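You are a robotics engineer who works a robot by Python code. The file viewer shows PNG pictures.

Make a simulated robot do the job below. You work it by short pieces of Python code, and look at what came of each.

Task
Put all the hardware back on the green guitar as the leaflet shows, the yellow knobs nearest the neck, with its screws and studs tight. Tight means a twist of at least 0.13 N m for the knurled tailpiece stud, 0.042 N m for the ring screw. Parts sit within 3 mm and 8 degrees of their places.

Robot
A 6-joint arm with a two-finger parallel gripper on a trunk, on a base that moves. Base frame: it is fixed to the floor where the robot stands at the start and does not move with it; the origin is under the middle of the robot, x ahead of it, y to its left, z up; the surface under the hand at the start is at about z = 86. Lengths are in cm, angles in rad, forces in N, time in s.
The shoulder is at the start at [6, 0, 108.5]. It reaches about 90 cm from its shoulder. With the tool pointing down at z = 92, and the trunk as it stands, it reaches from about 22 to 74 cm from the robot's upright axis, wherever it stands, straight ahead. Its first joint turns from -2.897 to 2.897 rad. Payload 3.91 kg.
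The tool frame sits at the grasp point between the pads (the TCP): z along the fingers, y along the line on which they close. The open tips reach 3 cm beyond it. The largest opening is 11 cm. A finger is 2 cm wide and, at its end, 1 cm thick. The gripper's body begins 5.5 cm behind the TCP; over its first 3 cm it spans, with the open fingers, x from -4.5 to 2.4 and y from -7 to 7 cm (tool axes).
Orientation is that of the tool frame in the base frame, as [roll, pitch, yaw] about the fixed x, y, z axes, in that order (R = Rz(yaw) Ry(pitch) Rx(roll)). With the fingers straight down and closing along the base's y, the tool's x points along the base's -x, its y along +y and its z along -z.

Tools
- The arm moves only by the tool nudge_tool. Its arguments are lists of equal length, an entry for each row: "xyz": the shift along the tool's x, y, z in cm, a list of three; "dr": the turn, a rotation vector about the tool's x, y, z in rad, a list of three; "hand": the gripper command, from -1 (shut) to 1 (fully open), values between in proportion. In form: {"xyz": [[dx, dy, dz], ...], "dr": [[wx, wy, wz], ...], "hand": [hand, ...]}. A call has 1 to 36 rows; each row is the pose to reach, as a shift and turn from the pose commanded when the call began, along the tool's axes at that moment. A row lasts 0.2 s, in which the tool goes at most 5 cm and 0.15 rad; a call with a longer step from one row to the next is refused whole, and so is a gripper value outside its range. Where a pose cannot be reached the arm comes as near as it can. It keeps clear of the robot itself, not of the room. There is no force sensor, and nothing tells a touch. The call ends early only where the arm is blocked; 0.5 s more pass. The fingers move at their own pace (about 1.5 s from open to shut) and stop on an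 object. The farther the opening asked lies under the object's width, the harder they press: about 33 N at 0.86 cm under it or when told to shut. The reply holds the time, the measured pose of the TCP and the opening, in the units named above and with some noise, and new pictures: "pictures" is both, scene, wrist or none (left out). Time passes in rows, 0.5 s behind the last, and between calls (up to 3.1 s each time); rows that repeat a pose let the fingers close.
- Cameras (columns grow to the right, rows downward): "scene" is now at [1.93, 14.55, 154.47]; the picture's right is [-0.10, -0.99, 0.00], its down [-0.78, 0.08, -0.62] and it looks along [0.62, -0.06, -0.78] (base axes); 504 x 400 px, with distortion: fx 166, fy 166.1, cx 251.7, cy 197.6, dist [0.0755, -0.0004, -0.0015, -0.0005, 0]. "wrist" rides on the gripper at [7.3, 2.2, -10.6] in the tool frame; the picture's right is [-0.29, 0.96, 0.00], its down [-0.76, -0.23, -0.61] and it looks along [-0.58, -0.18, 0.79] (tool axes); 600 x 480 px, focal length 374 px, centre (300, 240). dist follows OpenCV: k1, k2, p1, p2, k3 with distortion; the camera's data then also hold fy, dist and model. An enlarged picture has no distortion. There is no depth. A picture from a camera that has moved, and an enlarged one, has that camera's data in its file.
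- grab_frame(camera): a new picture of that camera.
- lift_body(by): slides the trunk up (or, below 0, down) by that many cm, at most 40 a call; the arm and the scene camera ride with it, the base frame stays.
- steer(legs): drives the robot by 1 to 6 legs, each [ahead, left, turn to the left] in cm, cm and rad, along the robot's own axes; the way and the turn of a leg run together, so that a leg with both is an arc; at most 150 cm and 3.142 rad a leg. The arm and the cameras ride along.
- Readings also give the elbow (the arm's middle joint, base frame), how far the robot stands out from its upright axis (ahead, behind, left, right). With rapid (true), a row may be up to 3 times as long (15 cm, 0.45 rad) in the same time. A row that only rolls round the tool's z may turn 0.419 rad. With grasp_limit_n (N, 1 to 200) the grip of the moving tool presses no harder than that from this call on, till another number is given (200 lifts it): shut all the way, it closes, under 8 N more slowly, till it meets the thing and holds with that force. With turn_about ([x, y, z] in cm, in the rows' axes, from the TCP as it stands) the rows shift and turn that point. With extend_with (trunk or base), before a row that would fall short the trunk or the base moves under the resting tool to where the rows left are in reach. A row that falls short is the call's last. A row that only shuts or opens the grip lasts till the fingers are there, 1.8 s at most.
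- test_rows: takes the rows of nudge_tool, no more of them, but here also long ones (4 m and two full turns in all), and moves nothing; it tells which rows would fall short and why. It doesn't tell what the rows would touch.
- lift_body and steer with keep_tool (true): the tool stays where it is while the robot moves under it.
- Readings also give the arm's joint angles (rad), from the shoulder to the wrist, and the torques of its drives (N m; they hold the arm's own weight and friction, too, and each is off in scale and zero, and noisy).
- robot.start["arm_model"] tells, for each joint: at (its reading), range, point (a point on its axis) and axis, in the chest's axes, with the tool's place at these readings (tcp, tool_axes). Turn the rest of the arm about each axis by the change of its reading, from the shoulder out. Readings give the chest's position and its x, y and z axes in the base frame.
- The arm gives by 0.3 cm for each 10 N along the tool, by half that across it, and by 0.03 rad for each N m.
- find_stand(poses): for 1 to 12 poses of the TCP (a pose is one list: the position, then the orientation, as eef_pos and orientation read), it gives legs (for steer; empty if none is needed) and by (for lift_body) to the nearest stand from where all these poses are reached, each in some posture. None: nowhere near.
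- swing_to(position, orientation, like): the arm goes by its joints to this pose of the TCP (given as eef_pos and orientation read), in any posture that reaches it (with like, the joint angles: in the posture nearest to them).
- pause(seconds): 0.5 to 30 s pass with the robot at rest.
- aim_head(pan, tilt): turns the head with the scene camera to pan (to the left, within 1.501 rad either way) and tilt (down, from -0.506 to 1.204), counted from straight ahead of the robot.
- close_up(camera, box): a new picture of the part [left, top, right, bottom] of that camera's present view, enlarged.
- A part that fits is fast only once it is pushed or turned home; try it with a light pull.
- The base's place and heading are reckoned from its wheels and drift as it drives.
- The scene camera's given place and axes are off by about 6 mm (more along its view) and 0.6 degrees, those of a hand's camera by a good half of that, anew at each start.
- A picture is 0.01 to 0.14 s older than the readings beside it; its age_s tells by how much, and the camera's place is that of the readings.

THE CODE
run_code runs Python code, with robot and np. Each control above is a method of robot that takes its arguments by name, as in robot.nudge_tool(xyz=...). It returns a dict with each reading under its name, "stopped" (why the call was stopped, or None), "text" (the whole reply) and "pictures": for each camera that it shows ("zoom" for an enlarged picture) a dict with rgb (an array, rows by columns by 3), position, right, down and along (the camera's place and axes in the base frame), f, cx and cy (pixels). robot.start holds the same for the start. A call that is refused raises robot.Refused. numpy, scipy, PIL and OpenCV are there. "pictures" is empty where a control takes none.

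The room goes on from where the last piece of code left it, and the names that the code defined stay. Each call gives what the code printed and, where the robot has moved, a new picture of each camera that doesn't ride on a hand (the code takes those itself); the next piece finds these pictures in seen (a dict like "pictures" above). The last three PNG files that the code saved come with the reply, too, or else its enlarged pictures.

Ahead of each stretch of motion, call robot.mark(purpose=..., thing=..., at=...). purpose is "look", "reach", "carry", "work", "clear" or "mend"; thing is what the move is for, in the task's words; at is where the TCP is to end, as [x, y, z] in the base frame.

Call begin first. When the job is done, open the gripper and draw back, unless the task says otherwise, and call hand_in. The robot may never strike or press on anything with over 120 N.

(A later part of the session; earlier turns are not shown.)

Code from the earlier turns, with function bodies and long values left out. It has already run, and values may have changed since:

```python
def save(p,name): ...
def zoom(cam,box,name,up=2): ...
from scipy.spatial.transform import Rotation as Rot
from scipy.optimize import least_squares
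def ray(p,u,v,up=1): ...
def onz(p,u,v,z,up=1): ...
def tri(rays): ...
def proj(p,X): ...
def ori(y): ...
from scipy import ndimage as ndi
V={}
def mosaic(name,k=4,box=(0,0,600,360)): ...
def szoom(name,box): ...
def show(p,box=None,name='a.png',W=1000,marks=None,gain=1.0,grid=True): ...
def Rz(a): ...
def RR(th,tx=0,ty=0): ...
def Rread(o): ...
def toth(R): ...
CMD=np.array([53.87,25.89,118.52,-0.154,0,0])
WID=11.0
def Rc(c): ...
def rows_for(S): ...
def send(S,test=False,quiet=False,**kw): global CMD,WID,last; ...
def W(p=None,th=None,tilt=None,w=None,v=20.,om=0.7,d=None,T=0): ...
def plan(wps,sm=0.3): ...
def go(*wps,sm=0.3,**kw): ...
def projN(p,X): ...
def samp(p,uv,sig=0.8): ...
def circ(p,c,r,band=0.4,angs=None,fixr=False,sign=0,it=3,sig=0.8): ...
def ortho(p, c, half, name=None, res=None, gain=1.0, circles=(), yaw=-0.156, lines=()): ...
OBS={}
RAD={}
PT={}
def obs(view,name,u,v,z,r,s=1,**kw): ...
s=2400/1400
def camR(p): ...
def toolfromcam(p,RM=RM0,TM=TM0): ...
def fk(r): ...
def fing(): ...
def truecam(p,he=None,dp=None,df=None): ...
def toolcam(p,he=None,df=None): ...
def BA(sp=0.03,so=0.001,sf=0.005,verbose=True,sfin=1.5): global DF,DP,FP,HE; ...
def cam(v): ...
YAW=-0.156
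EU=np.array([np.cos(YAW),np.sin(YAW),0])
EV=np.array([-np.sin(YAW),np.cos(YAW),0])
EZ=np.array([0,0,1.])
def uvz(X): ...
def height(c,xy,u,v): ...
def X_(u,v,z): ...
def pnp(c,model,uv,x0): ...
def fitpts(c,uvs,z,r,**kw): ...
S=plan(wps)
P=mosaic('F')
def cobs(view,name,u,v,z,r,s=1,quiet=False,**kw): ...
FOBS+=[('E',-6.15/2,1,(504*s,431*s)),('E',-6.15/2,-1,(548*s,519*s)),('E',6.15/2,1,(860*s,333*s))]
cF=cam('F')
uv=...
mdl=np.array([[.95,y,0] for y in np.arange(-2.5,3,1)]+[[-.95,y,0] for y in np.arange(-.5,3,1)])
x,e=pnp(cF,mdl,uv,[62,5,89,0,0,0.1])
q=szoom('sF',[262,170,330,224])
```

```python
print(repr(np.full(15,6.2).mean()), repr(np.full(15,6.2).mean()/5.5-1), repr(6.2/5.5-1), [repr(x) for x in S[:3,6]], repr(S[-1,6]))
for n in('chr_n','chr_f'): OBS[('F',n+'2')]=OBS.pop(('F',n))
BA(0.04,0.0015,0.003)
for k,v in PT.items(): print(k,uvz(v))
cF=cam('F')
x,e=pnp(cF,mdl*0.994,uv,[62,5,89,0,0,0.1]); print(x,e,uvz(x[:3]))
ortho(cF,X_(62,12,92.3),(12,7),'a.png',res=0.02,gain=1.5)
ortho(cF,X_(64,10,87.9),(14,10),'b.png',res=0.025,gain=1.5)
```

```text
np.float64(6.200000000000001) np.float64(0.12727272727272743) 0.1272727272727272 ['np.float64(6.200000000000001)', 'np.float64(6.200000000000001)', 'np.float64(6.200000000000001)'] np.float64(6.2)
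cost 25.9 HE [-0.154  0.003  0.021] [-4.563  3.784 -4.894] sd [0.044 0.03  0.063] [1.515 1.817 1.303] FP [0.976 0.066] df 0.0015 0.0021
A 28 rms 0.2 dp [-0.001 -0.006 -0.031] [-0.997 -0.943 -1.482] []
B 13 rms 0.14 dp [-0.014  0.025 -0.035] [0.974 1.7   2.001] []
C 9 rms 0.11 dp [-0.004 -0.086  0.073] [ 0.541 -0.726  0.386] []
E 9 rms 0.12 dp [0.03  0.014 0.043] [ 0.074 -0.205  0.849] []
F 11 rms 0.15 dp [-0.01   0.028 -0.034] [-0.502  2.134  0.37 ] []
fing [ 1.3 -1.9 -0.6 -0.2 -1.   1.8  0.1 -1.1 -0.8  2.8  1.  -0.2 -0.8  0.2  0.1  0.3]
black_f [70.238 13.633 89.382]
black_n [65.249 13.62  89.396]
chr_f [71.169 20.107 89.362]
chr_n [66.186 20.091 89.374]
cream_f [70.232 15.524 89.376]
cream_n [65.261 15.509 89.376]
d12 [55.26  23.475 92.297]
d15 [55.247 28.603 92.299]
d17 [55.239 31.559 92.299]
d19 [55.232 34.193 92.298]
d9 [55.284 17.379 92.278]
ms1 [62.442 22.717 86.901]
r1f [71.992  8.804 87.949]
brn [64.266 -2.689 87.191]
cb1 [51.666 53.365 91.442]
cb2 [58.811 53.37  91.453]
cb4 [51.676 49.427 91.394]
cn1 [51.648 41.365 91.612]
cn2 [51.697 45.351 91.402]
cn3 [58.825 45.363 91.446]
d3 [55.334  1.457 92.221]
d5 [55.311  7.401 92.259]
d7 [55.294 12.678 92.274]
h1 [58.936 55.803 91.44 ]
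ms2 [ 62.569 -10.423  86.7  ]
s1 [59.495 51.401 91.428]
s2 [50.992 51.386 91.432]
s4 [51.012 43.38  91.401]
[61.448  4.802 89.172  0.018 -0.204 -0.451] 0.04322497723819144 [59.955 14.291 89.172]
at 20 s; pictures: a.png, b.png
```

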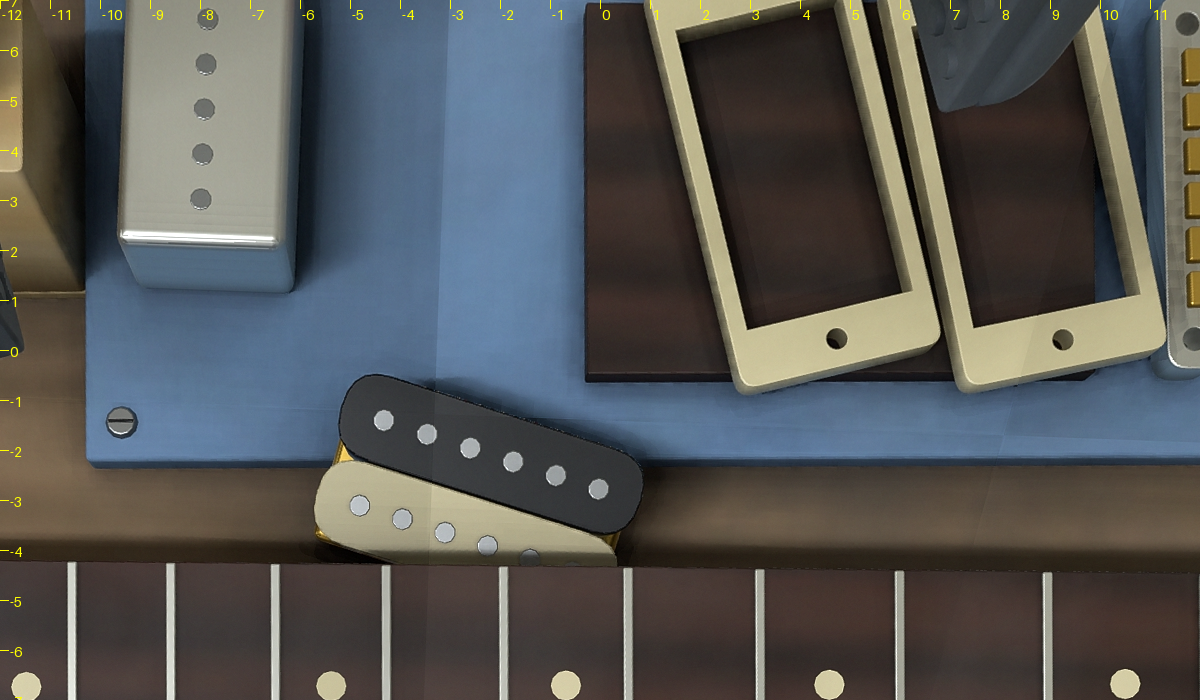

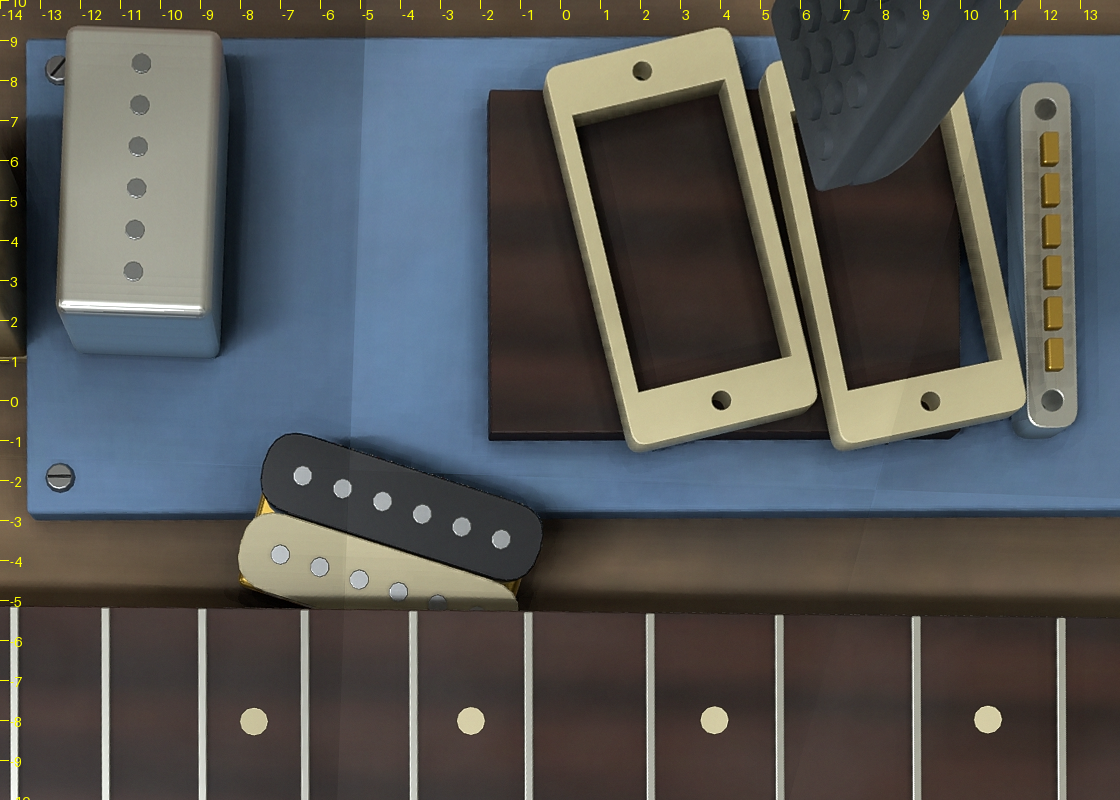

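```python
def plan(wps,sm=0.3):
    cur=np.r_[CMD,WID]; ts=[0];xs=[cur.copy()]
    for q in wps:
        n=cur.copy()
        if q['p'] is not None: n[:3]=q['p']
        if q['d'] is not None: n[:3]+=q['d']
        if q['th'] is not None: n[3]=q['th']
        if q['tilt'] is not None: n[4:6]=q['tilt']
        if q['w'] is not None: n[6]=q['w']
        T=max(np.linalg.norm(n[:3]-cur[:3])/q['v'],np.linalg.norm(n[3:6]-cur[3:6])/q['om'],q['T'],0.02)
        ts.append(ts[-1]+T); xs.append(n); cur=n
    ts=np.array(ts);xs=np.array(xs)
    N=max(1,int(np.ceil((ts[-1]+sm)/0.2-1e-6))); tt=np.arange(1,N+1)*(ts[-1]+sm)/N
    S=[]
    for t in tt:
        u=t-np.linspace(0,sm,15)
        row=[np.interp(u,ts,xs[:,i]).mean() for i in range(6)]
        k=int(np.clip(np.searchsorted(ts,t-sm,side='left'),1,len(ts)-1))
        S.append(row+[xs[k,6]])
    S=np.array(S); S[-1]=xs[-1]
    return S
def rows_for(S):
    R0=Rc(CMD); xyz=[];dr=[];h=[];prev=np.zeros(3)
    for s in S:
        xyz.append([round(float(x),5) for x in R0.T@(s[:3]-CMD[:3])])
        r=Rot.from_matrix(R0.T@Rc(s)).as_rotvec(); n=np.linalg.norm(r)
        if n>1e-6:
            c=[r+k*2*np.pi*r/n for k in(-2,-1,0,1)]; r=min(c,key=lambda x:np.linalg.norm(x-prev))
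        prev=r; dr.append([round(float(x),7) for x in r]); h.append(round(float(np.clip(s[6]/5.5-1,-1,1)),4))
    return dict(xyz=xyz,dr=dr,hand=h)
def W(p=None,th=None,tilt=None,w=None,v=20.,om=0.72,d=None,T=0): return dict(p=p,th=th,tilt=tilt,w=w,v=v,om=om,d=d,T=T)
def grip(w,n=0,**kw): return send([np.r_[CMD,w]]*(1+n),**kw)
Rz_=Rot.from_rotvec(x[3:]).as_matrix(); print(Rz_)
ly=Rz_[:,1]; thz=np.arctan2(-ly[0],ly[1]); ex=np.array([np.cos(thz),np.sin(thz),0]); tl=np.arcsin(ly[2])*ex[:2]
print(thz,tl)
tgt=x[:3]+0.45*ex
go(W([tgt[0],tgt[1],96.5],th=thz,tilt=tl,w=8.0,v=15))
P=mosaic('G',box=(0,0,600,360)); show(P,None,'a.png',1400,gain=1.3)
```

```text
[[ 0.88   0.431 -0.2  ]
 [-0.434  0.9    0.028]
 [ 0.192  0.062  0.979]]
-0.44628672650597245 [ 0.056 -0.027]
t 22.1 cmd [61.854  4.608 96.5   -0.446  0.056 -0.027] err [-0.034 -0.008 -0.01 ] [ 0.003 -0.001  0.005] w 7.96 q [0.354, 0.696, 0.0, 1.468, 0.07, 0.986, -0.105] tq [-0.73, -15.84, 0.42, -5.85, 0.1, 0.0, -0.01] zc 108.49
at 22 s; pictures: scene, a.png
```

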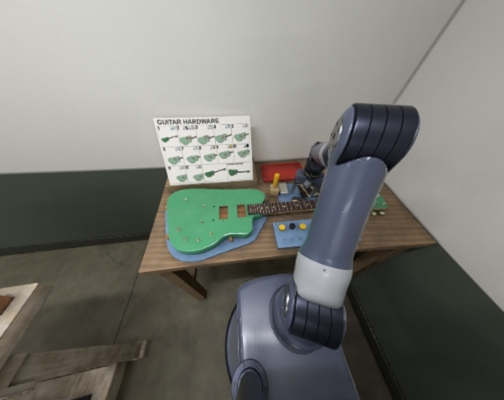

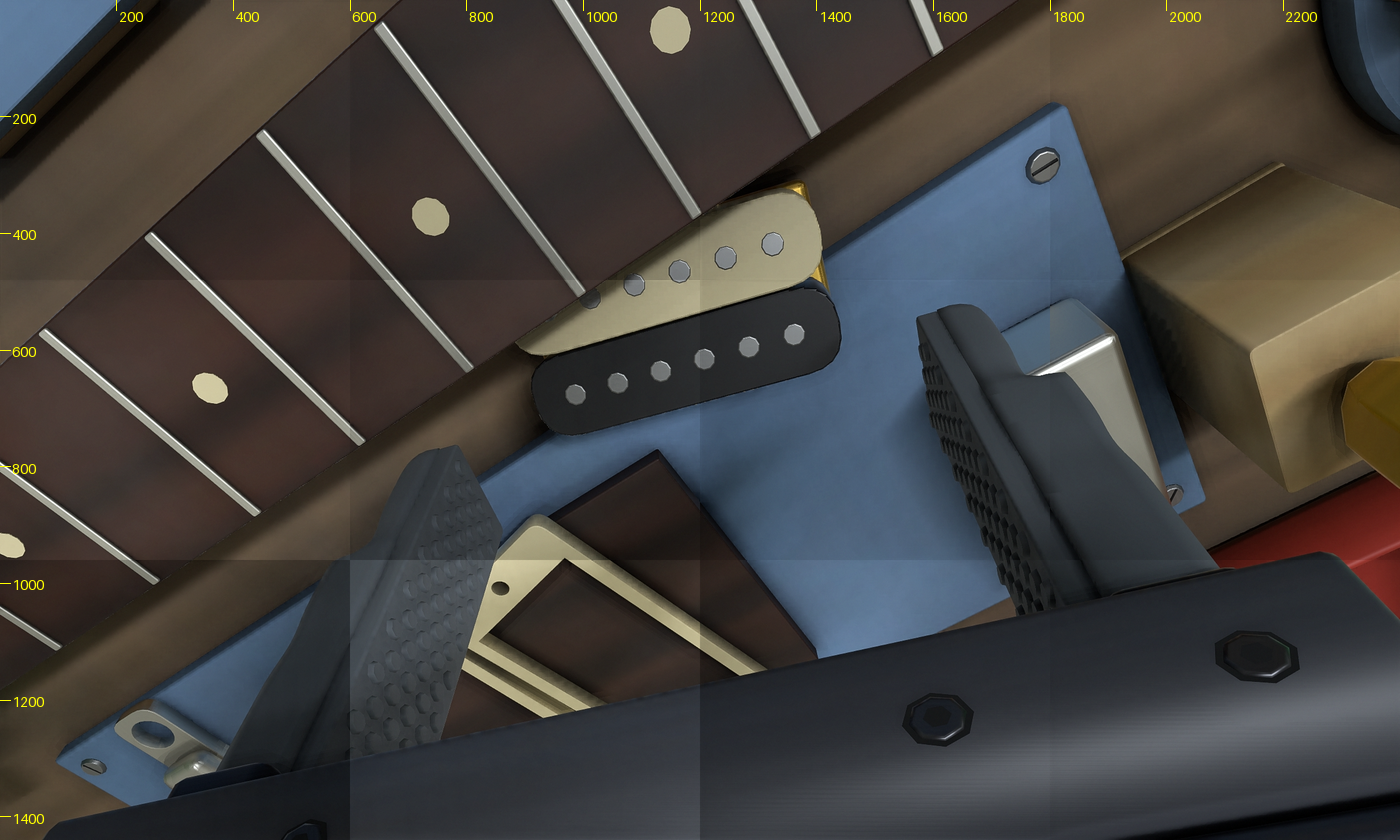

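```python
for n,(u,v) in dict(d3=(5,546),d5=(210,388),d7=(431,216),d9=(670,29)).items():
    if n!='d3': cobs('G',n,u,v,92.28,0.3,s)
cobs('G','ms1',1043,165,86.9,0.35,s);cobs('G','ms2',93,766,86.85,0.35,s)
cG=cam('G')
uvG=fitpts(cG,np.array([(575,394),(618,383),(660,371),(704,359),(749,347),(794,334),(634,285),(679,271),(725,258),(772,244)])*s,89.1,0.235)
for i in range(10): OBS[('G','zz%d'%i)]=uvG[i]; OBS[('F','zz%d'%i)]=uv[i]
BA(0.04,0.0015,0.003,verbose=False)
cG=cam('G'); tcG=toolcam(V['G'])
xt,e=pnp(tcG,mdl*[-1,1,1]*0.997,uvG,[0.45,0,7.4,0,0,0]); print('in tool',xt,e)
print('world',np.mean([PT['zz%d'%i] for i in(2,3,6,7)],0),np.linalg.norm(PT['zz0']-PT['zz5']))
Rt=cG['toolR'];tt=cG['tool']; print(tt,toth(Rt))
for uvv in [(584,294),(470,369),(700,214)]:
    X=onz(cG,uvv[0]*s,uvv[1]*s,92.28); print('neck edge',uvz(X),Rt.T@(X-tt))
for uvv in [(917,317),(975,306),(1000,333),(1030,374),(1063,373),(1115,435),(1220,567)]:
    o,d=ray(tcG,uvv[0]*s,uvv[1]*s); print('finger',o+d*(0.9-o[0])/d[0])
```

```text
G d5 [55.268  7.379 92.28 ] 0.294 0.0028
G d7 [55.259 12.613 92.28 ] 0.292 0.0019
G d9 [55.251 17.275 92.28 ] 0.292 0.003
G ms1 [62.325 22.55  86.9  ] 0.383 0.0029
G ms2 [ 62.425 -10.229  86.85 ] 0.388 0.0116
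cost 37.9 HE [-0.152 -0.005 -0.033] [-5.713  5.285 -4.691] sd [0.041 0.026 0.061] [1.329 1.577 1.219] FP [0.976 0.074] df 0.0027 0.002
F 21 rms 0.33 dp [-0.026  0.004 -0.047] [-1.416  1.317  0.115] [('ms1', array([-0.4, -1.8]))]
in tool [ 0.383 -0.403  7.372  0.005 -0.172  0.004] 0.2570695862165716
world [61.452  4.767 89.068] 4.987207372321382
[61.814  4.57  96.449] [-0.445  0.054 -0.021]
neck edge [57.653 13.928 92.28 ] [ 2.519 -1.191  4.117]
neck edge [57.591 11.42  92.28 ] [ 1.864 -3.609  3.975]
neck edge [57.663 16.3   92.28 ] [3.185 1.082 4.25 ]
finger [0.9   4.102 3.181]
finger [0.9   4.993 2.998]
finger [0.9   5.073 1.848]
finger [0.9   5.087 0.422]
finger [0.9   5.46  0.224]
finger [ 0.9    5.498 -1.497]
finger [ 0.9    5.51  -4.066]
at 22 s; pictures: none, as the robot has not moved
```

```python
Rt=Rc(CMD)
go(W(d=Rt@[0,-0.40,0.8],w=7.5,v=5),W(d=Rt@[0,0,4.75],v=6))
grip(0,n=2,grasp_limit_n=20)
P=mosaic('H',box=(150,60,450,300)); show(P,None,'a.png',1000,gain=1.3)
```

```text
t 23.8 cmd [61.83   4.558 90.936 -0.446  0.056 -0.027] err [-0.1   -0.048  0.054] [ 0.003 -0.004 -0.001] w 7.55 q [0.36, 0.799, 0.0, 1.499, 0.08, 0.845, -0.124] tq [-0.39, -16.47, 0.27, -5.16, 0.1, -0.01, -0.01] zc 108.49  
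t 25.0 cmd [61.83   4.558 90.936 -0.446  0.056 -0.027] err [-0.07  -0.058  0.104] [ 0.003 -0.004 -0.001] w 6.96 q [0.358, 0.799, 0.0, 1.499, 0.08, 0.846, -0.122] tq [-0.58, -15.26, 0.27, -4.67, 0.06, 0.23, 0.02] zc 108.49
at 25 s; pictures: scene, a.png
```

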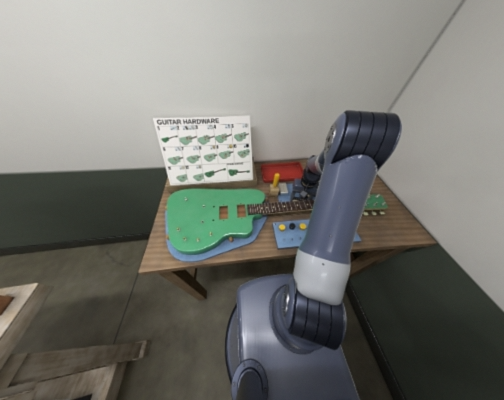

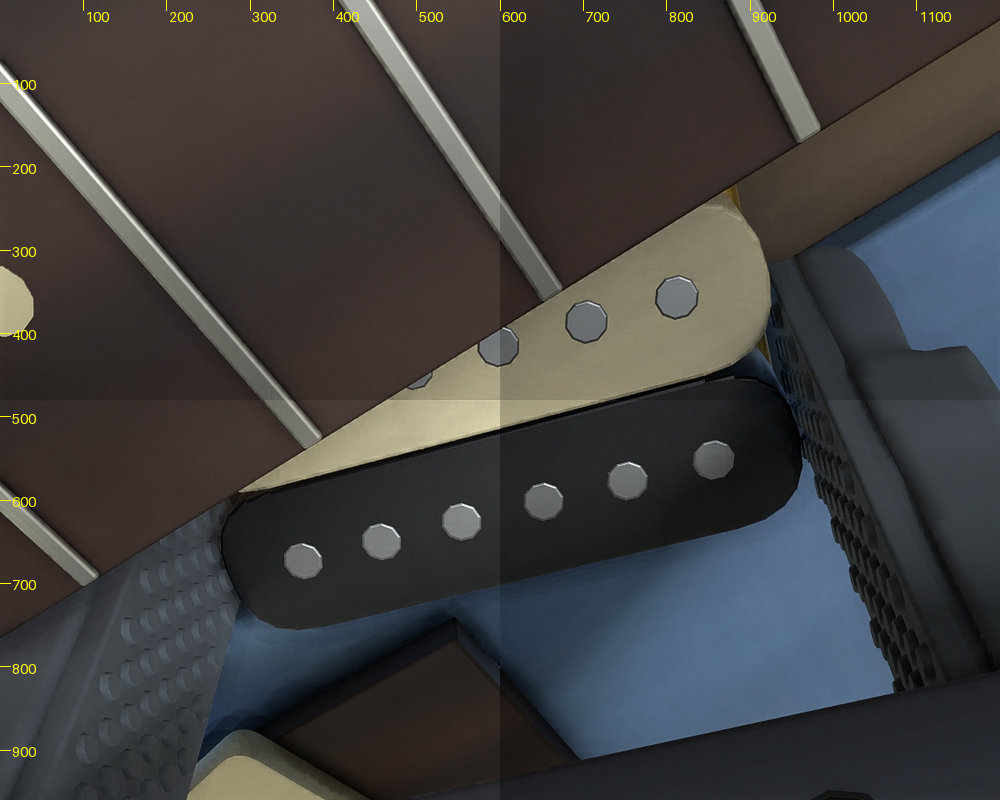

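```python
go(W(d=1.5*EU+1.5*EZ,v=4),W(d=0.3*EU+2.5*EZ,v=5))
P=mosaic('I',box=(150,60,450,300)); show(P,None,'a.png',1000,gain=1.3)
```

```text
t 26.7 cmd [63.608  4.278 94.936 -0.446  0.056 -0.027] err [-0.008  0.002 -0.016] [ 0.003 -0.004 -0.001] w 6.96 q [0.344, 0.759, 0.0, 1.415, 0.072, 0.967, -0.096] tq [0.01, -16.85, 0.27, -6.52, 0.16, 0.07, -0.03] zc 108.49
at 27 s; pictures: scene, a.png
```

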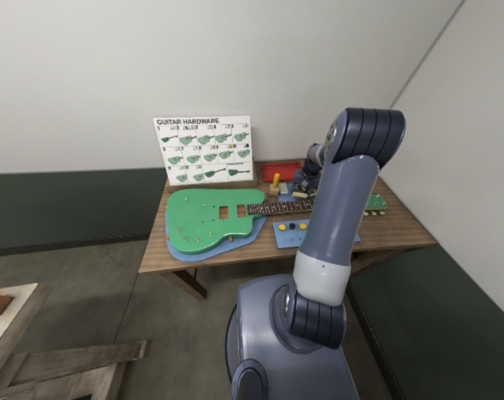

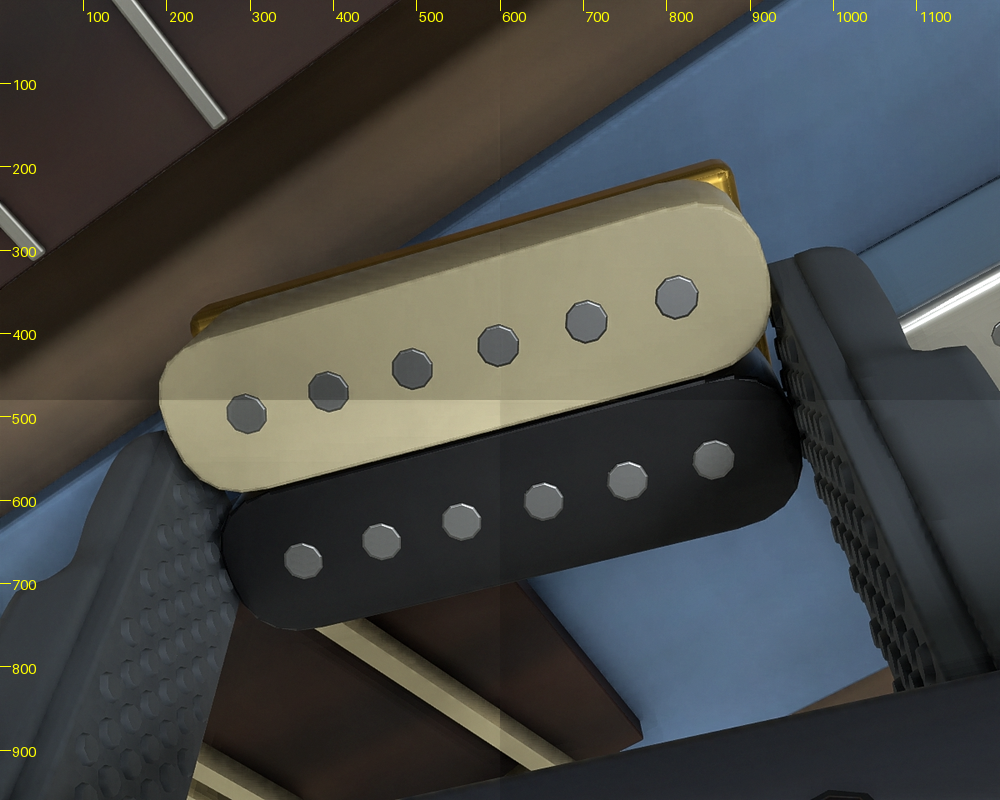

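```python
ZM=np.array([[x_,y_,0] for x_ in(.95,-.95) for y_ in np.arange(-2.5,3,1)])*0.997
tc=toolcam(V['I'])
uvI=fitpts(tc,np.array([(246,413),(328,391),(412,368),(498,345),(586,321),(677,297),(303,561),(381,541),(461,521),(543,501),(627,481),(713,459)])*1.2,1.85,0.235)
xh,e=pnp(tc,ZM,uvI,[0.4,0,1.85,0,-0.17,0]); print(xh,e)
def toolfor(Xw,Rw,xh):
    R=Rw@Rot.from_rotvec(xh[3:]).as_matrix().T; return np.array(Xw)-R@xh[:3],R
ZB=91.43
BC=X_(55.24,51.40,ZB); NC=X_(55.24,43.39,ZB)
tp,R=toolfor(BC+3.4*EZ,RR(YAW+np.pi/2),xh); o=toth(R); print(tp,o)
robot.mark(purpose='carry',thing='zebra pickup',at=[float(a) for a in tp-[0,0,1.8]])
go(W(d=[-1,1,4.5],v=10),W([59,16,101],th=0.2,v=18),W(tp+[0,0,2],th=o[0],tilt=o[1:],v=18),W(tp,v=6))
P=mosaic('J'); show(P,None,'a.png',1400,gain=1.2)
```

```text
[ 0.416  0.008  1.821 -0.006 -0.188  0.001] 0.36901625368738417
[62.668 42.933 96.541] [ 1.416 -0.186  0.024]
t 31.4 cmd [62.668 42.933 96.541  1.416 -0.186  0.024] err [ 0.072  0.107 -0.041] [-0.001 -0.002 -0.002] w 6.96 q [-0.593, 0.707, 0.0, 1.461, -0.183, 1.08, -0.881] tq [-0.3, -16.35, 0.27, -6.04, -0.17, 0.13, -0.02] zc 108.53
at 31 s; pictures: scene, a.png
```

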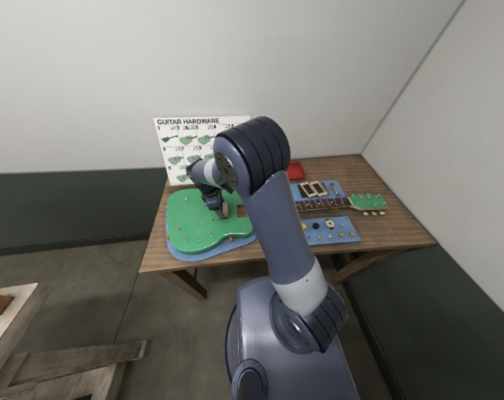

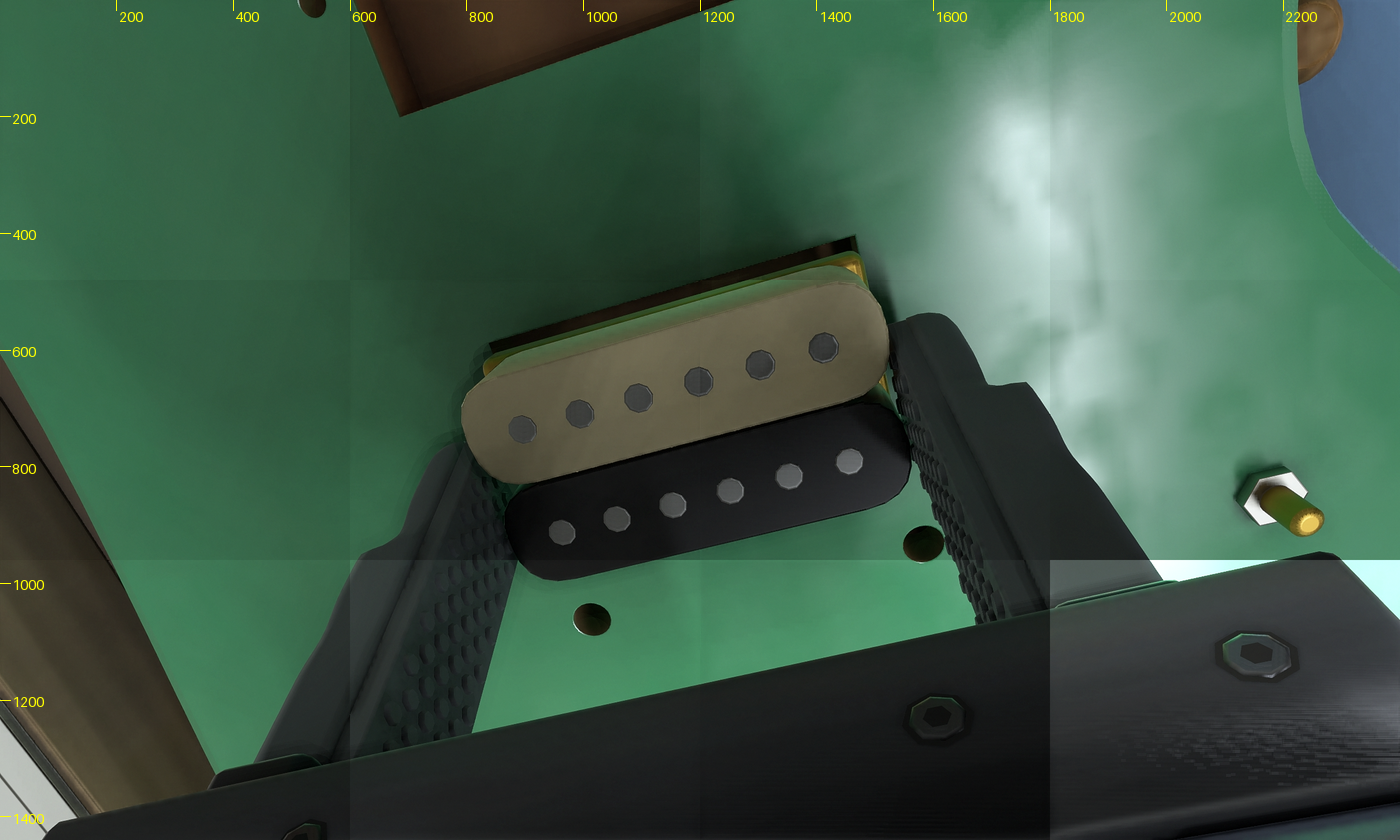

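```python
def edge(c,P0,P1,band=0.12,n=20,sig=0.8):
    P0=np.array(P0,float);P1=np.array(P1,float); d=(P1-P0)/np.linalg.norm(P1-P0); nn=np.cross(EZ,d)
    t=np.linspace(0,1,n); o=np.linspace(-band,band,61); X=P0+t[:,None,None]*(P1-P0)+o[None,:,None]*nn
    I=samp(c,projN(c,X),sig); G=ndi.gaussian_filter1d(np.linalg.norm(np.gradient(I,axis=1),axis=2),1.5,axis=1); off=o[G.argmax(1)]
    r=least_squares(lambda x:x[0]+x[1]*t-off,[np.median(off),0],loss='cauchy',f_scale=0.008).x
    return P0+r[0]*nn,P1+(r[0]+r[1])*nn
def corner(view,name,u,v,z,d1,d2,s=1,L=1.2,band=0.1):
    c=cam(view); X=onz(c,u*s,v*s,z)
    a0,a1=edge(c,X+0.12*d1,X+L*d1,band); b0,b1=edge(c,X+0.12*d2,X+L*d2,band)
    t=np.linalg.solve(np.c_[(a1-a0)[:2],-(b1-b0)[:2]],(b0-a0)[:2]); Y=a0+t[0]*(a1-a0)
    OBS[(view,name)]=proj(c,Y); print(view,name,uvz(Y),OBS[(view,name)]-np.array([u,v])*s)
for vw,n,uvv,d1,d2,ss in [('A','cb1',(2085,73),EU,-EV,1),('A','cb2',(2068,396),-EU,-EV,1),('A','cb4',(1896,132),EU,EV,1),('A','cb3',(1901,442),-EU,EV,1),('A','cn1',(1536,244),EU,EV,1),('A','cn2',(1710,190),EU,-EV,1),('A','cn3',(1735,488),-EU,-EV,1),('A','cn4',(1579,531),-EU,EV,1),
  ('B','cn1',(1346,263),EU,EV,s),('E','cb1',(485,313),EU,-EV,s),('E','cb2',(850,203),-EU,-EV,s),('E','cb4',(562,478),EU,EV,s),('E','cn2',(625,613),EU,-EV,s),('E','cn3',(914,547),-EU,-EV,s),('J','cn3',(400,116),-EU,-EV,s)]:
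    corner(vw,n,*uvv,ZB,d1,d2,ss)
corner('J','cb4',855,236,ZB,EU,EV,s,L=0.32,band=0.06); OBS[('J','cb3')]=np.array([489,343])*s
cobs('J','h1',592,619,ZB,0.42,s); cobs('J','h2',923,543,ZB,0.42,s)
BA(0.04,0.0015,0.003,verbose=True)
for k in PT:
    if k[0] in 'csh' and k[:2] not in('ch','cr'): print(k,uvz(PT[k]))
def inhand(view,uvs,model,z,r,x0):
    tc=toolcam(V[view]); uvv=fitpts(tc,uvs,z,r); return pnp(tc,model,uvv,x0)
xh,e=inhand('J',np.array([(523,429),(580,414),(638,398),(698,381),(760,364),(823,347),(562,532),(617,519),(673,505),(730,490),(789,476),(849,461)])*s,ZM,1.85,0.235,xh); print(xh,e)
c=cam('J'); Rw=c['toolR']@Rot.from_rotvec(xh[3:]).as_matrix(); Xw=c['tool']+c['toolR']@xh[:3]
print('top',uvz(Xw),'bottom',uvz(Xw+2.5*Rw[:,2]),toth(Rw))
```

```text
A cb1 [51.647 53.38  91.43 ] [-0.516  0.321]
A cb2 [58.801 53.383 91.43 ] [-0.026 -0.233]
A cb4 [51.653 49.42  91.43 ] [-0.087 -0.017]
A cb3 [58.815 49.413 91.43 ] [-0.928  0.634]
A cn1 [51.665 41.394 91.43 ] [ 0.149 -0.05 ]
A cn2 [51.662 45.358 91.43 ] [ 0.256 -0.08 ]
A cn3 [58.818 45.362 91.43 ] [-0.119  0.274]
A cn4 [58.824 41.41  91.43 ] [0.379 0.372]
B cn1 [51.626 41.459 91.43 ] [-1.175 -1.028]
E cb1 [51.639 53.375 91.43 ] [-0.508  0.296]
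E cb2 [58.807 53.389 91.43 ] [ 0.243 -1.404]
E cb4 [51.657 49.429 91.43 ] [0.111 2.475]
E cn2 [51.671 45.395 91.43 ] [-1.564  0.144]
E cn3 [58.815 45.407 91.43 ] [-0.129 -2.619]
J cn3 [58.847 45.298 91.43 ] [-0.695  2.33 ]
J cb4 [51.652 49.356 91.43 ] [-0.452 -0.948]
J h1 [58.93  55.757 91.43 ] 0.423 0.0022
J h2 [51.511 55.745 91.43 ] 0.425 0.002
cost 40.1 HE [-0.142 -0.017  0.01 ] [-6.024  3.218 -4.868] sd [0.036 0.024 0.054] [1.259 1.296 1.118] FP [0.975 0.068] df 0.0017 0.0018
A 29 rms 0.15 dp [-0.    -0.025 -0.039] [-1.593  0.263 -1.678] []
B 13 rms 0.22 dp [-0.012 -0.003 -0.05 ] [0.167 2.256 1.455] []
C 9 rms 0.08 dp [-0.001 -0.127  0.029] [-0.281 -0.547  0.176] []
E 10 rms 0.13 dp [0.015 0.008 0.052] [-0.949 -0.225  1.157] []
F 21 rms 0.34 dp [-0.038  0.003 -0.049] [-1.543  1.594  0.092] [('ms1', array([-0.5, -1.8]))]
G 15 rms 0.19 dp [0.026 0.07  0.074] [ 1.69  -1.096  0.528] []
J 5 rms 0.16 dp [ 0.007  0.033 -0.005] [ 1.239 -0.031 -0.363] []
fing [ 1.3 -1.6 -0.6 -0.1 -1.2  1.4  0.2 -0.8 -0.8  2.8  1.1 -0.1 -0.7  0.2  0.3 -0. ]
cb1 [51.652 53.35  91.455]
cb2 [58.807 53.365 91.448]
cb4 [51.66  49.4   91.444]
cn1 [51.646 41.366 91.556]
cn2 [51.672 45.346 91.432]
cn3 [58.83  45.353 91.429]
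h1 [58.925 55.79  91.45 ]
s1 [59.485 51.386 91.445]
s2 [50.983 51.375 91.448]
s4 [51.001 43.367 91.423]
cb3 [58.836 49.423 91.381]
h2 [51.514 55.784 91.448]
[ 0.422  0.006  1.839 -0.008 -0.213  0.   ] 0.4100317349090169
top [55.172 51.355 94.734] bottom [55.17  51.415 92.235] [ 1.416  0.024 -0.003]
at 31 s; pictures: none, as the robot has not moved
```

```python
def servo(c,Xw_des,Rw_des,xh):
    tp,R=toolfor(Xw_des,Rw_des,xh)
    dR=R@c['toolR'].T
    o=toth(dR@Rc(c['cmd'])); o[0]+=2*np.pi*round((c['cmd'][3]-o[0])/(2*np.pi))
    return c['cmd'][:3]+tp-c['tool'],o
ZB=91.44
BC=X_(55.233,51.382,ZB); NC=X_(55.245,43.372,ZB)
tp,o=servo(c,BC+2.65*EZ,RR(YAW+np.pi/2),xh); print(tp,o)
go(W(tp,th=o[0],tilt=o[1:],v=3,om=0.2))
def loc(view,sp=0.05,so=0.002,verbose=True):
    ks=[k for k in OBS if k[0]==view and k[1] in PT]; X=np.array([PT[k[1]] for k in ks]); U=np.array([OBS[k] for k in ks]); p=V[view]
    f=lambda x:np.r_[((projN(truecam(p,dp=x),X)-U)*1497.5/p['f']/0.7).ravel(),x[:3]/sp,x[3:]/so]
    r=least_squares(f,np.zeros(6),loss='soft_l1',f_scale=2); DP[view]=r.x
    if verbose: print('loc',view,len(ks),'dp',r.x[:3],r.x[3:]*1000,'res',(r.fun[:2*len(ks)]*0.7).round(1))
    return cam(view)
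def auto(view,names,**kw):
    c=cam(view)
    for n in names:
        try:
            X,rr,e=circ(c,PT[n],RAD[n],band=0.6,**kw)
            ok=e<0.012 and abs(rr/RAD[n]-1)<0.15
            if ok: OBS[(view,n)]=proj(c,X)
            print(' ',n,(uvz(X)-uvz(PT[n]))[:2],round(rr,3),round(e,4),'' if ok else 'REJ')
        except Exception as ex: print(' ',n,'fail')
P=mosaic('K',box=(150,0,450,360)); show(P,None,'a.png',900,gain=1.2)
auto('K',['h1','h2']); c=cam('K'); corner('K','cn3',*proj(c,PT['cn3']),ZB,-EU,-EV) if proj(c,PT['cn3'])[1]>30 and proj(c,PT['cn3'])[0]>10 else None
c=loc('K')
xh,e=inhand('K',projN(toolcam(V['K']),Rot.from_rotvec(xh[3:]).apply(ZM)+xh[:3]),ZM,1.85,0.235,xh); print(xh,e)
Rw=c['toolR']@Rot.from_rotvec(xh[3:]).as_matrix(); Xw=c['tool']+c['toolR']@xh[:3]
print('top',uvz(Xw-BC),'bottom',uvz(Xw+2.5*Rw[:,2]-BC),toth(Rw))
```

```text
[62.739 42.992 95.879] [ 1.415 -0.21   0.027]
t 32.3 cmd [62.739 42.992 95.879  1.415 -0.21   0.027] err [ 0.051 -0.092  0.011] [0.002 0.002 0.001] w 6.96 q [-0.599, 0.728, 0.0, 1.454, -0.197, 1.082, -0.869] tq [-0.19, -16.21, 0.34, -6.34, -0.15, 0.15, -0.02] zc 108.53  
  h1 [ 0.027 -0.091] 0.42 0.0005 
  h2 [ 0.074 -0.078] 0.421 0.0031 
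K cn3 [58.843 45.319 91.44 ] [-3.059 -3.322]
loc K 3 dp [-0.05   0.046  0.083] [ 0.448 -0.016  1.438] res [-0.2  0.2  0.4 -0.1 -0.1  0.1]
[ 0.42   0.004  1.841 -0.011 -0.215 -0.001] 0.5328380974126568
top [ 0.017 -0.061  2.619] bottom [ 0.004 -0.045  0.119] [1.416 0.007 0.004]
at 32 s; pictures: scene, a.png
```

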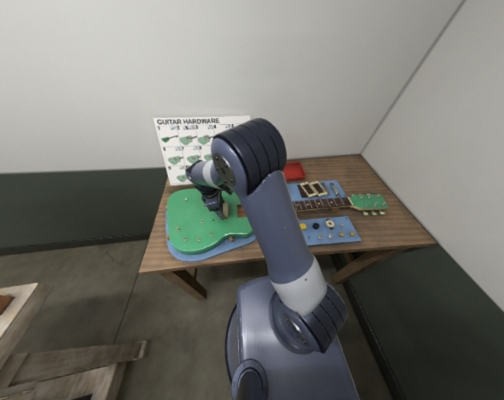

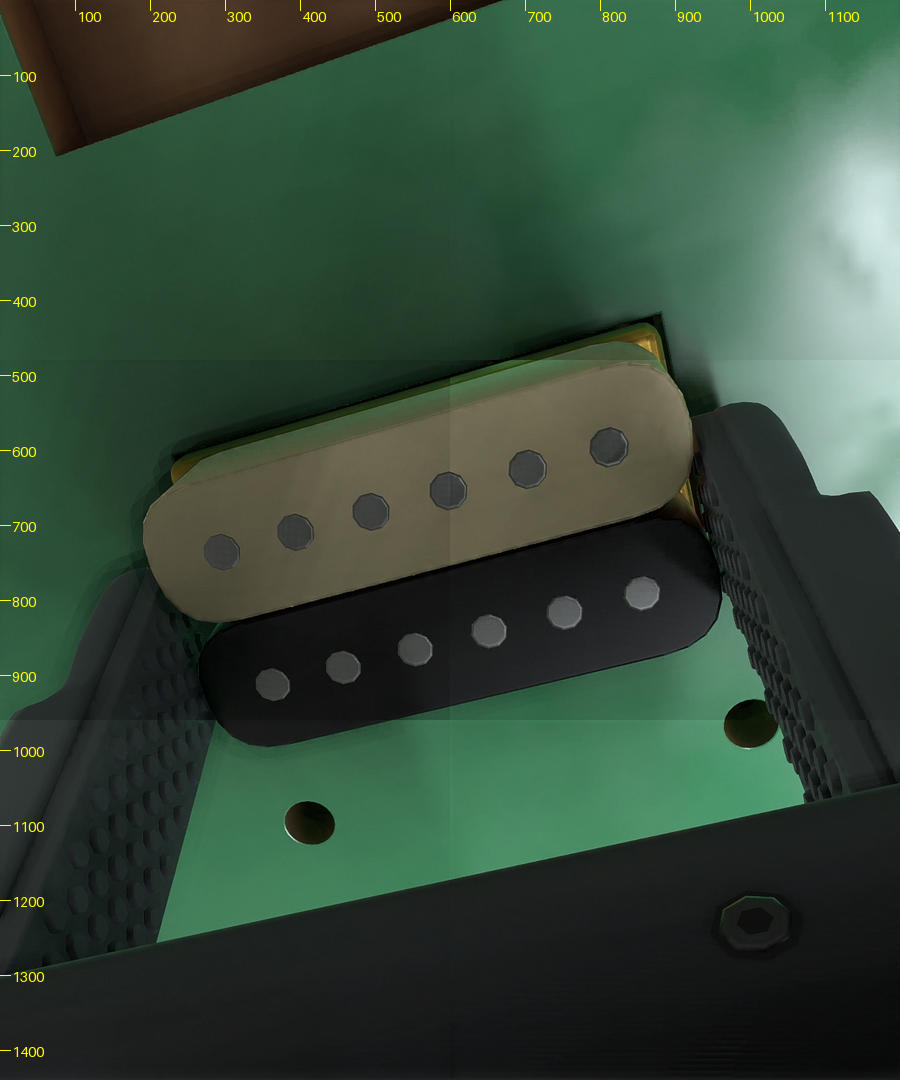

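```python
go(W(d=0.04*EV-0.1*EZ,v=1),W(d=-0.95*EZ,v=2))
P=mosaic('L',box=(150,0,450,360)); show(P,None,'a.png',900,gain=1.3)
xh2,e=inhand('L',projN(toolcam(V['L']),Rot.from_rotvec(xh[3:]).apply(ZM)+xh[:3]),ZM,1.85,0.235,xh); print(xh2,e)
```

```text
t 33.5 cmd [62.745 43.031 94.829  1.415 -0.21   0.027] err [-0.035  0.059  0.021] [0.002 0.002 0.001] w 6.96 q [-0.599, 0.745, 0.0, 1.459, -0.201, 1.059, -0.862] tq [-1.03, -15.82, 0.36, -5.84, -0.19, 0.14, 0.08] zc 108.53  
[ 0.419  0.005  1.845 -0.01  -0.216 -0.001] 0.44234387101743367
at 34 s; pictures: scene, a.png
```

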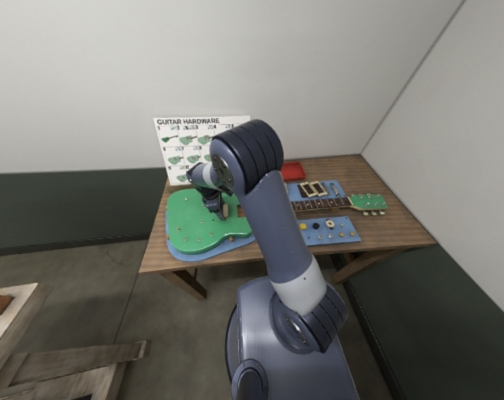

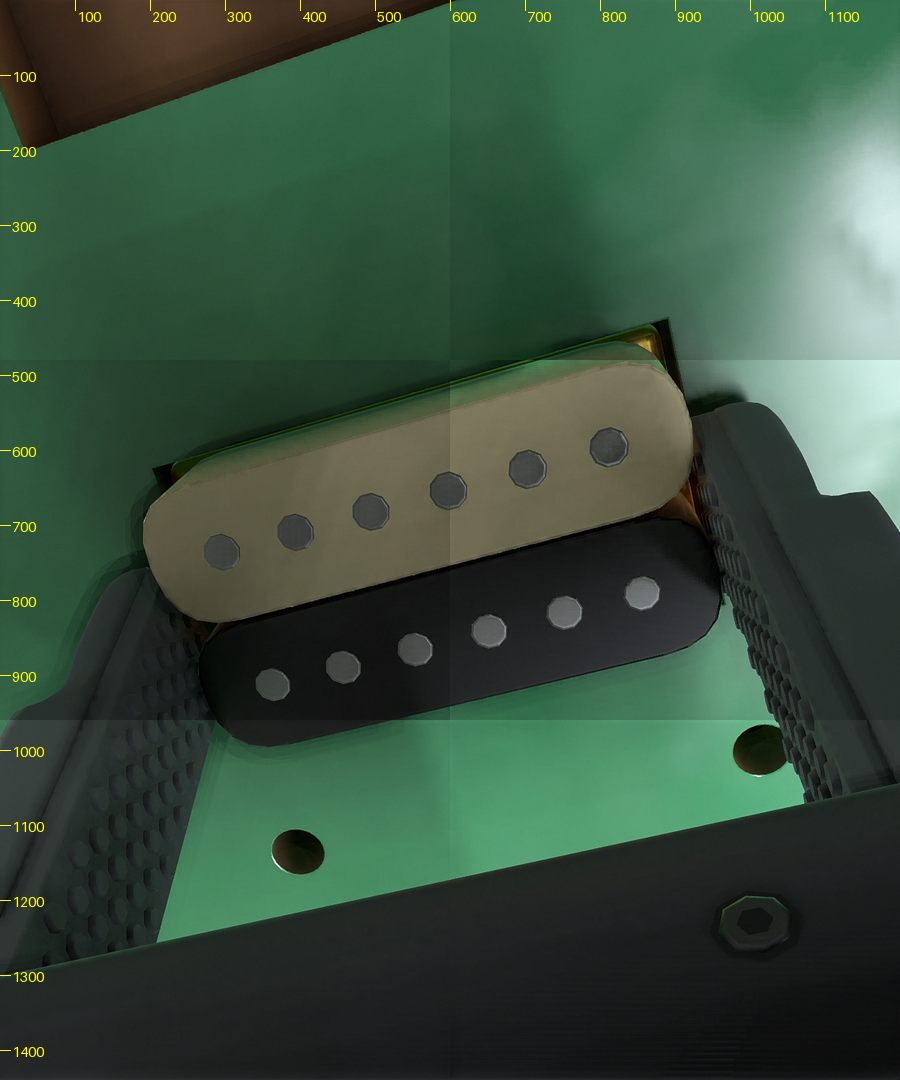

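```python
robot.mark(purpose='clear',thing='zebra pickup',at=[62.7,43,99])
grip(8.0)
P=mosaic('M',box=(150,0,450,360)); show(P,None,'b.png',600,gain=1.3)
cF=cam('F'); a=onz(cF,*OBS[('F','chr_n2')],89.37); b=onz(cF,*OBS[('F','chr_f2')],89.37); chc=(a+b)/2; chy=np.arctan2(*(b-a)[1::-1]); print(uvz(chc),chy)
DT,e=tri([ray(cam('A'),1084,1143),ray(cam('B'),690*s,601*s)]); print('driver top',uvz(DT),e)
eu=np.array([np.cos(chy),np.sin(chy),0]); ev=np.cross(EZ,eu); tl=0.12*eu[:2]; Rg=RR(chy+np.pi/2,*tl)
tip=chc-0.25*ev-1.0*EZ; tg=tip-3*Rg[:,2]
robot.mark(purpose='reach',thing='chrome pickup',at=[float(a) for a in tg])
hov=tg-5*Rg[:,2]
go(W(d=[0,0,4],v=10),W(X_(57.5,25,99.5),tilt=tl*0.5,v=20),W(X_(62,19.3,98.5),th=chy+np.pi/2,tilt=tl,v=15),W(hov,v=12))
P=mosaic('N'); show(P,None,'a.png',1400,gain=1.2)
q=szoom('sN',[255,140,330,200]); show(q,None,'c.png',1008)
```

```text
t 34.1 cmd [62.745 43.031 94.829  1.415 -0.21   0.027] err [ 0.065 -0.071  0.081] [0.003 0.003 0.003] w 7.96 q [-0.599, 0.747, 0.0, 1.456, -0.201, 1.063, -0.864] tq [-0.54, -15.48, 0.39, -5.77, -0.18, 0.19, 0.04] zc 108.54  
[68.959 20.315 89.37 ] -0.1950576770271148
driver top [ 67.698  25.329 100.5  ] [0.003, 0.003]
t 38.2 cmd [71.044  8.169 96.312  1.376  0.118 -0.023] err [-0.054 -0.079  0.018] [-0.001 -0.001 -0.002] w 7.96 q [0.239, 0.862, 0.0, 1.169, 0.129, 1.134, -1.824] tq [-1.25, -18.48, 0.22, -6.75, 0.14, 0.14, 0.06] zc 108.52
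at 38 s; pictures: scene, b.png, a.png, c.png
```

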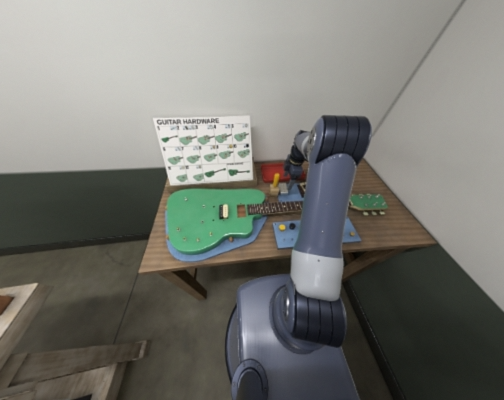

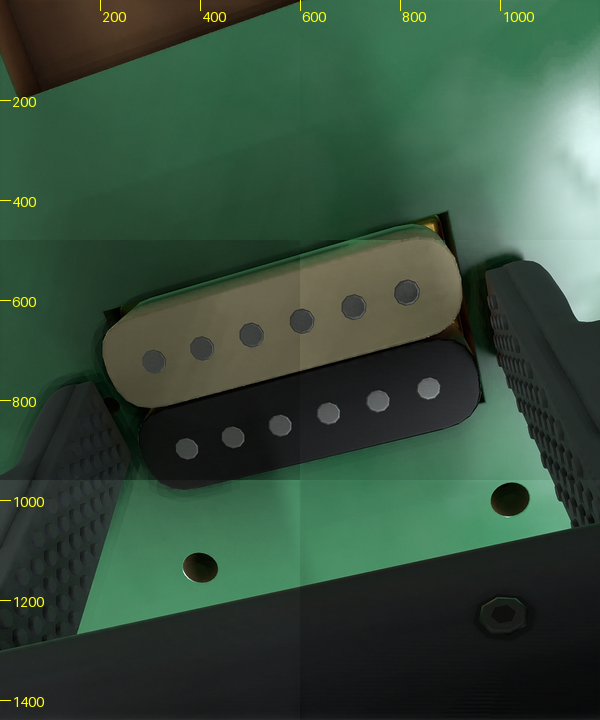

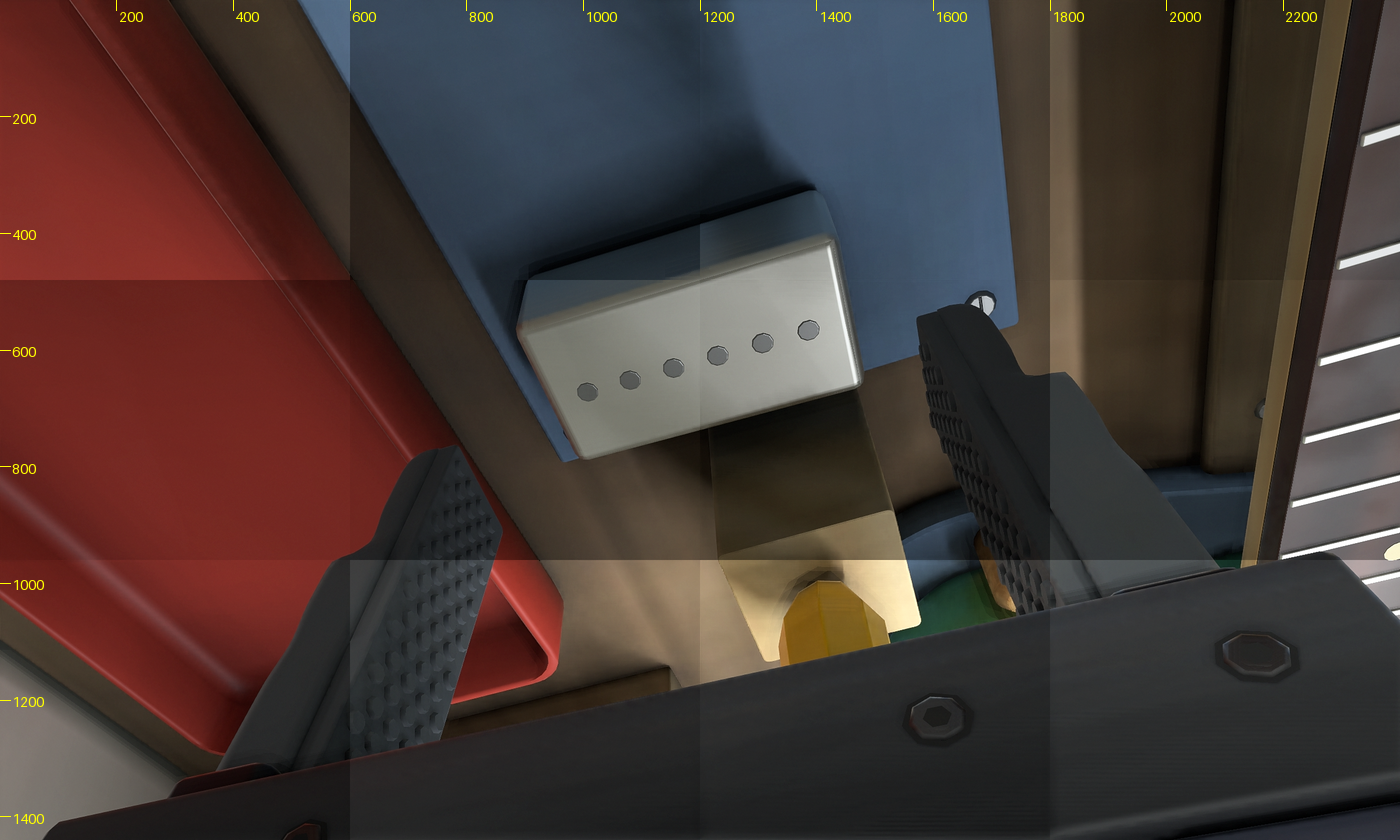

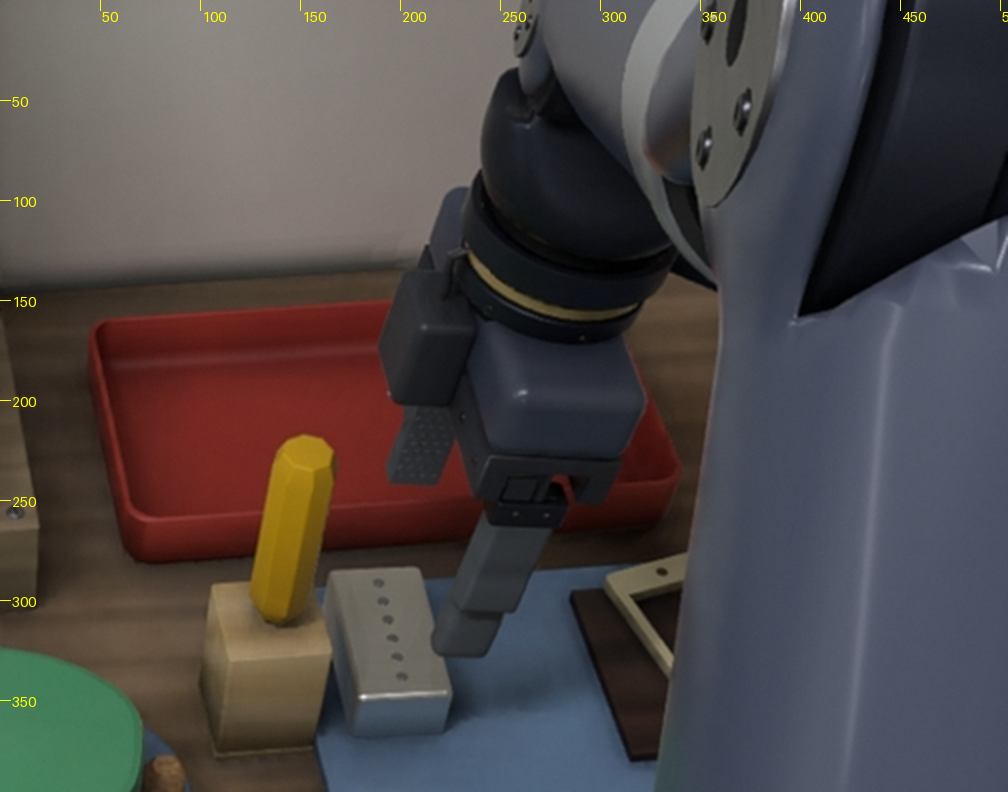

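```python
auto('M',['h1','h2']); c=loc('M')
uvv=fitpts(c,[(307,722),(403,696),(502,670),(604,642),(708,614),(813,585),(374,898),(466,874),(560,851),(657,826),(756,802),(857,776)],92.55,0.235)
xw,e=pnp(c,ZM,uvv,np.r_[BC+1.1*EZ,Rot.from_matrix(RR(YAW+np.pi/2)).as_rotvec()]); print('zebra',uvz(xw[:3]-BC),toth(Rot.from_rotvec(xw[3:]).as_matrix()),e)
c=cam('N'); CM=np.array([[0,y_,0] for y_ in np.arange(-2.5,3,1)])*0.997
uvN=fitpts(c,np.array([(587,391),(630,380),(674,368),(717,355),(762,343),(808,330)])*s,89.37,0.24)
Xs=np.array([onz(c,*u,89.37) for u in uvN]); print(uvz(Xs.mean(0)),np.linalg.norm(Xs[0]-Xs[-1]),np.arctan2(*(Xs[0]-Xs[-1])[1::-1]),'tool err',c['tool']-CMD[:3])
chc=Xs.mean(0); tip=chc-0.2*ev-1.0*EZ; tg=tip-3*Rg[:,2]-(c['tool']-CMD[:3])
go(W(tg,v=7))
grip(0,n=1,grasp_limit_n=25)
P=mosaic('O',box=(150,60,450,300)); show(P,None,'a.png',1000,gain=1.2)
```

```text
h1 [0.015 0.151] 0.423 0.0007 
  h2 [0.018 0.141] 0.424 0.0011 
loc M 2 dp [-0.039 -0.137 -0.001] [-0.401  0.477 -0.622] res [-0.3 -0.2  0.3  0. ]
zebra [ 0.015 -0.03   1.31 ] [1.417 0.011 0.003] 0.26320998400679313
[68.954 20.228 89.37 ] 4.945932245198305 -0.19566703861444798 tool err [-0.126 -0.133 -0.105]
t 39.8 cmd [71.277  8.854 91.453  1.376  0.118 -0.023] err [-0.027 -0.074 -0.223] [-0.001 -0.001 -0.001] w 7.96 q [0.225, 0.941, 0.0, 1.196, 0.138, 1.03, -1.826] tq [-0.92, -18.67, 0.27, -6.24, 0.11, 0.03, 0.05] zc 108.52  
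t 41.0 cmd [71.277  8.854 91.453  1.376  0.118 -0.023] err [-0.037 -0.084 -0.183] [-0.002 -0.001  0.002] w 6.95 q [0.225, 0.939, 0.0, 1.196, 0.136, 1.031, -1.824] tq [-0.82, -18.52, 0.39, -6.49, 0.19, 0.12, 0.02] zc 108.52
at 41 s; pictures: scene, a.png
```

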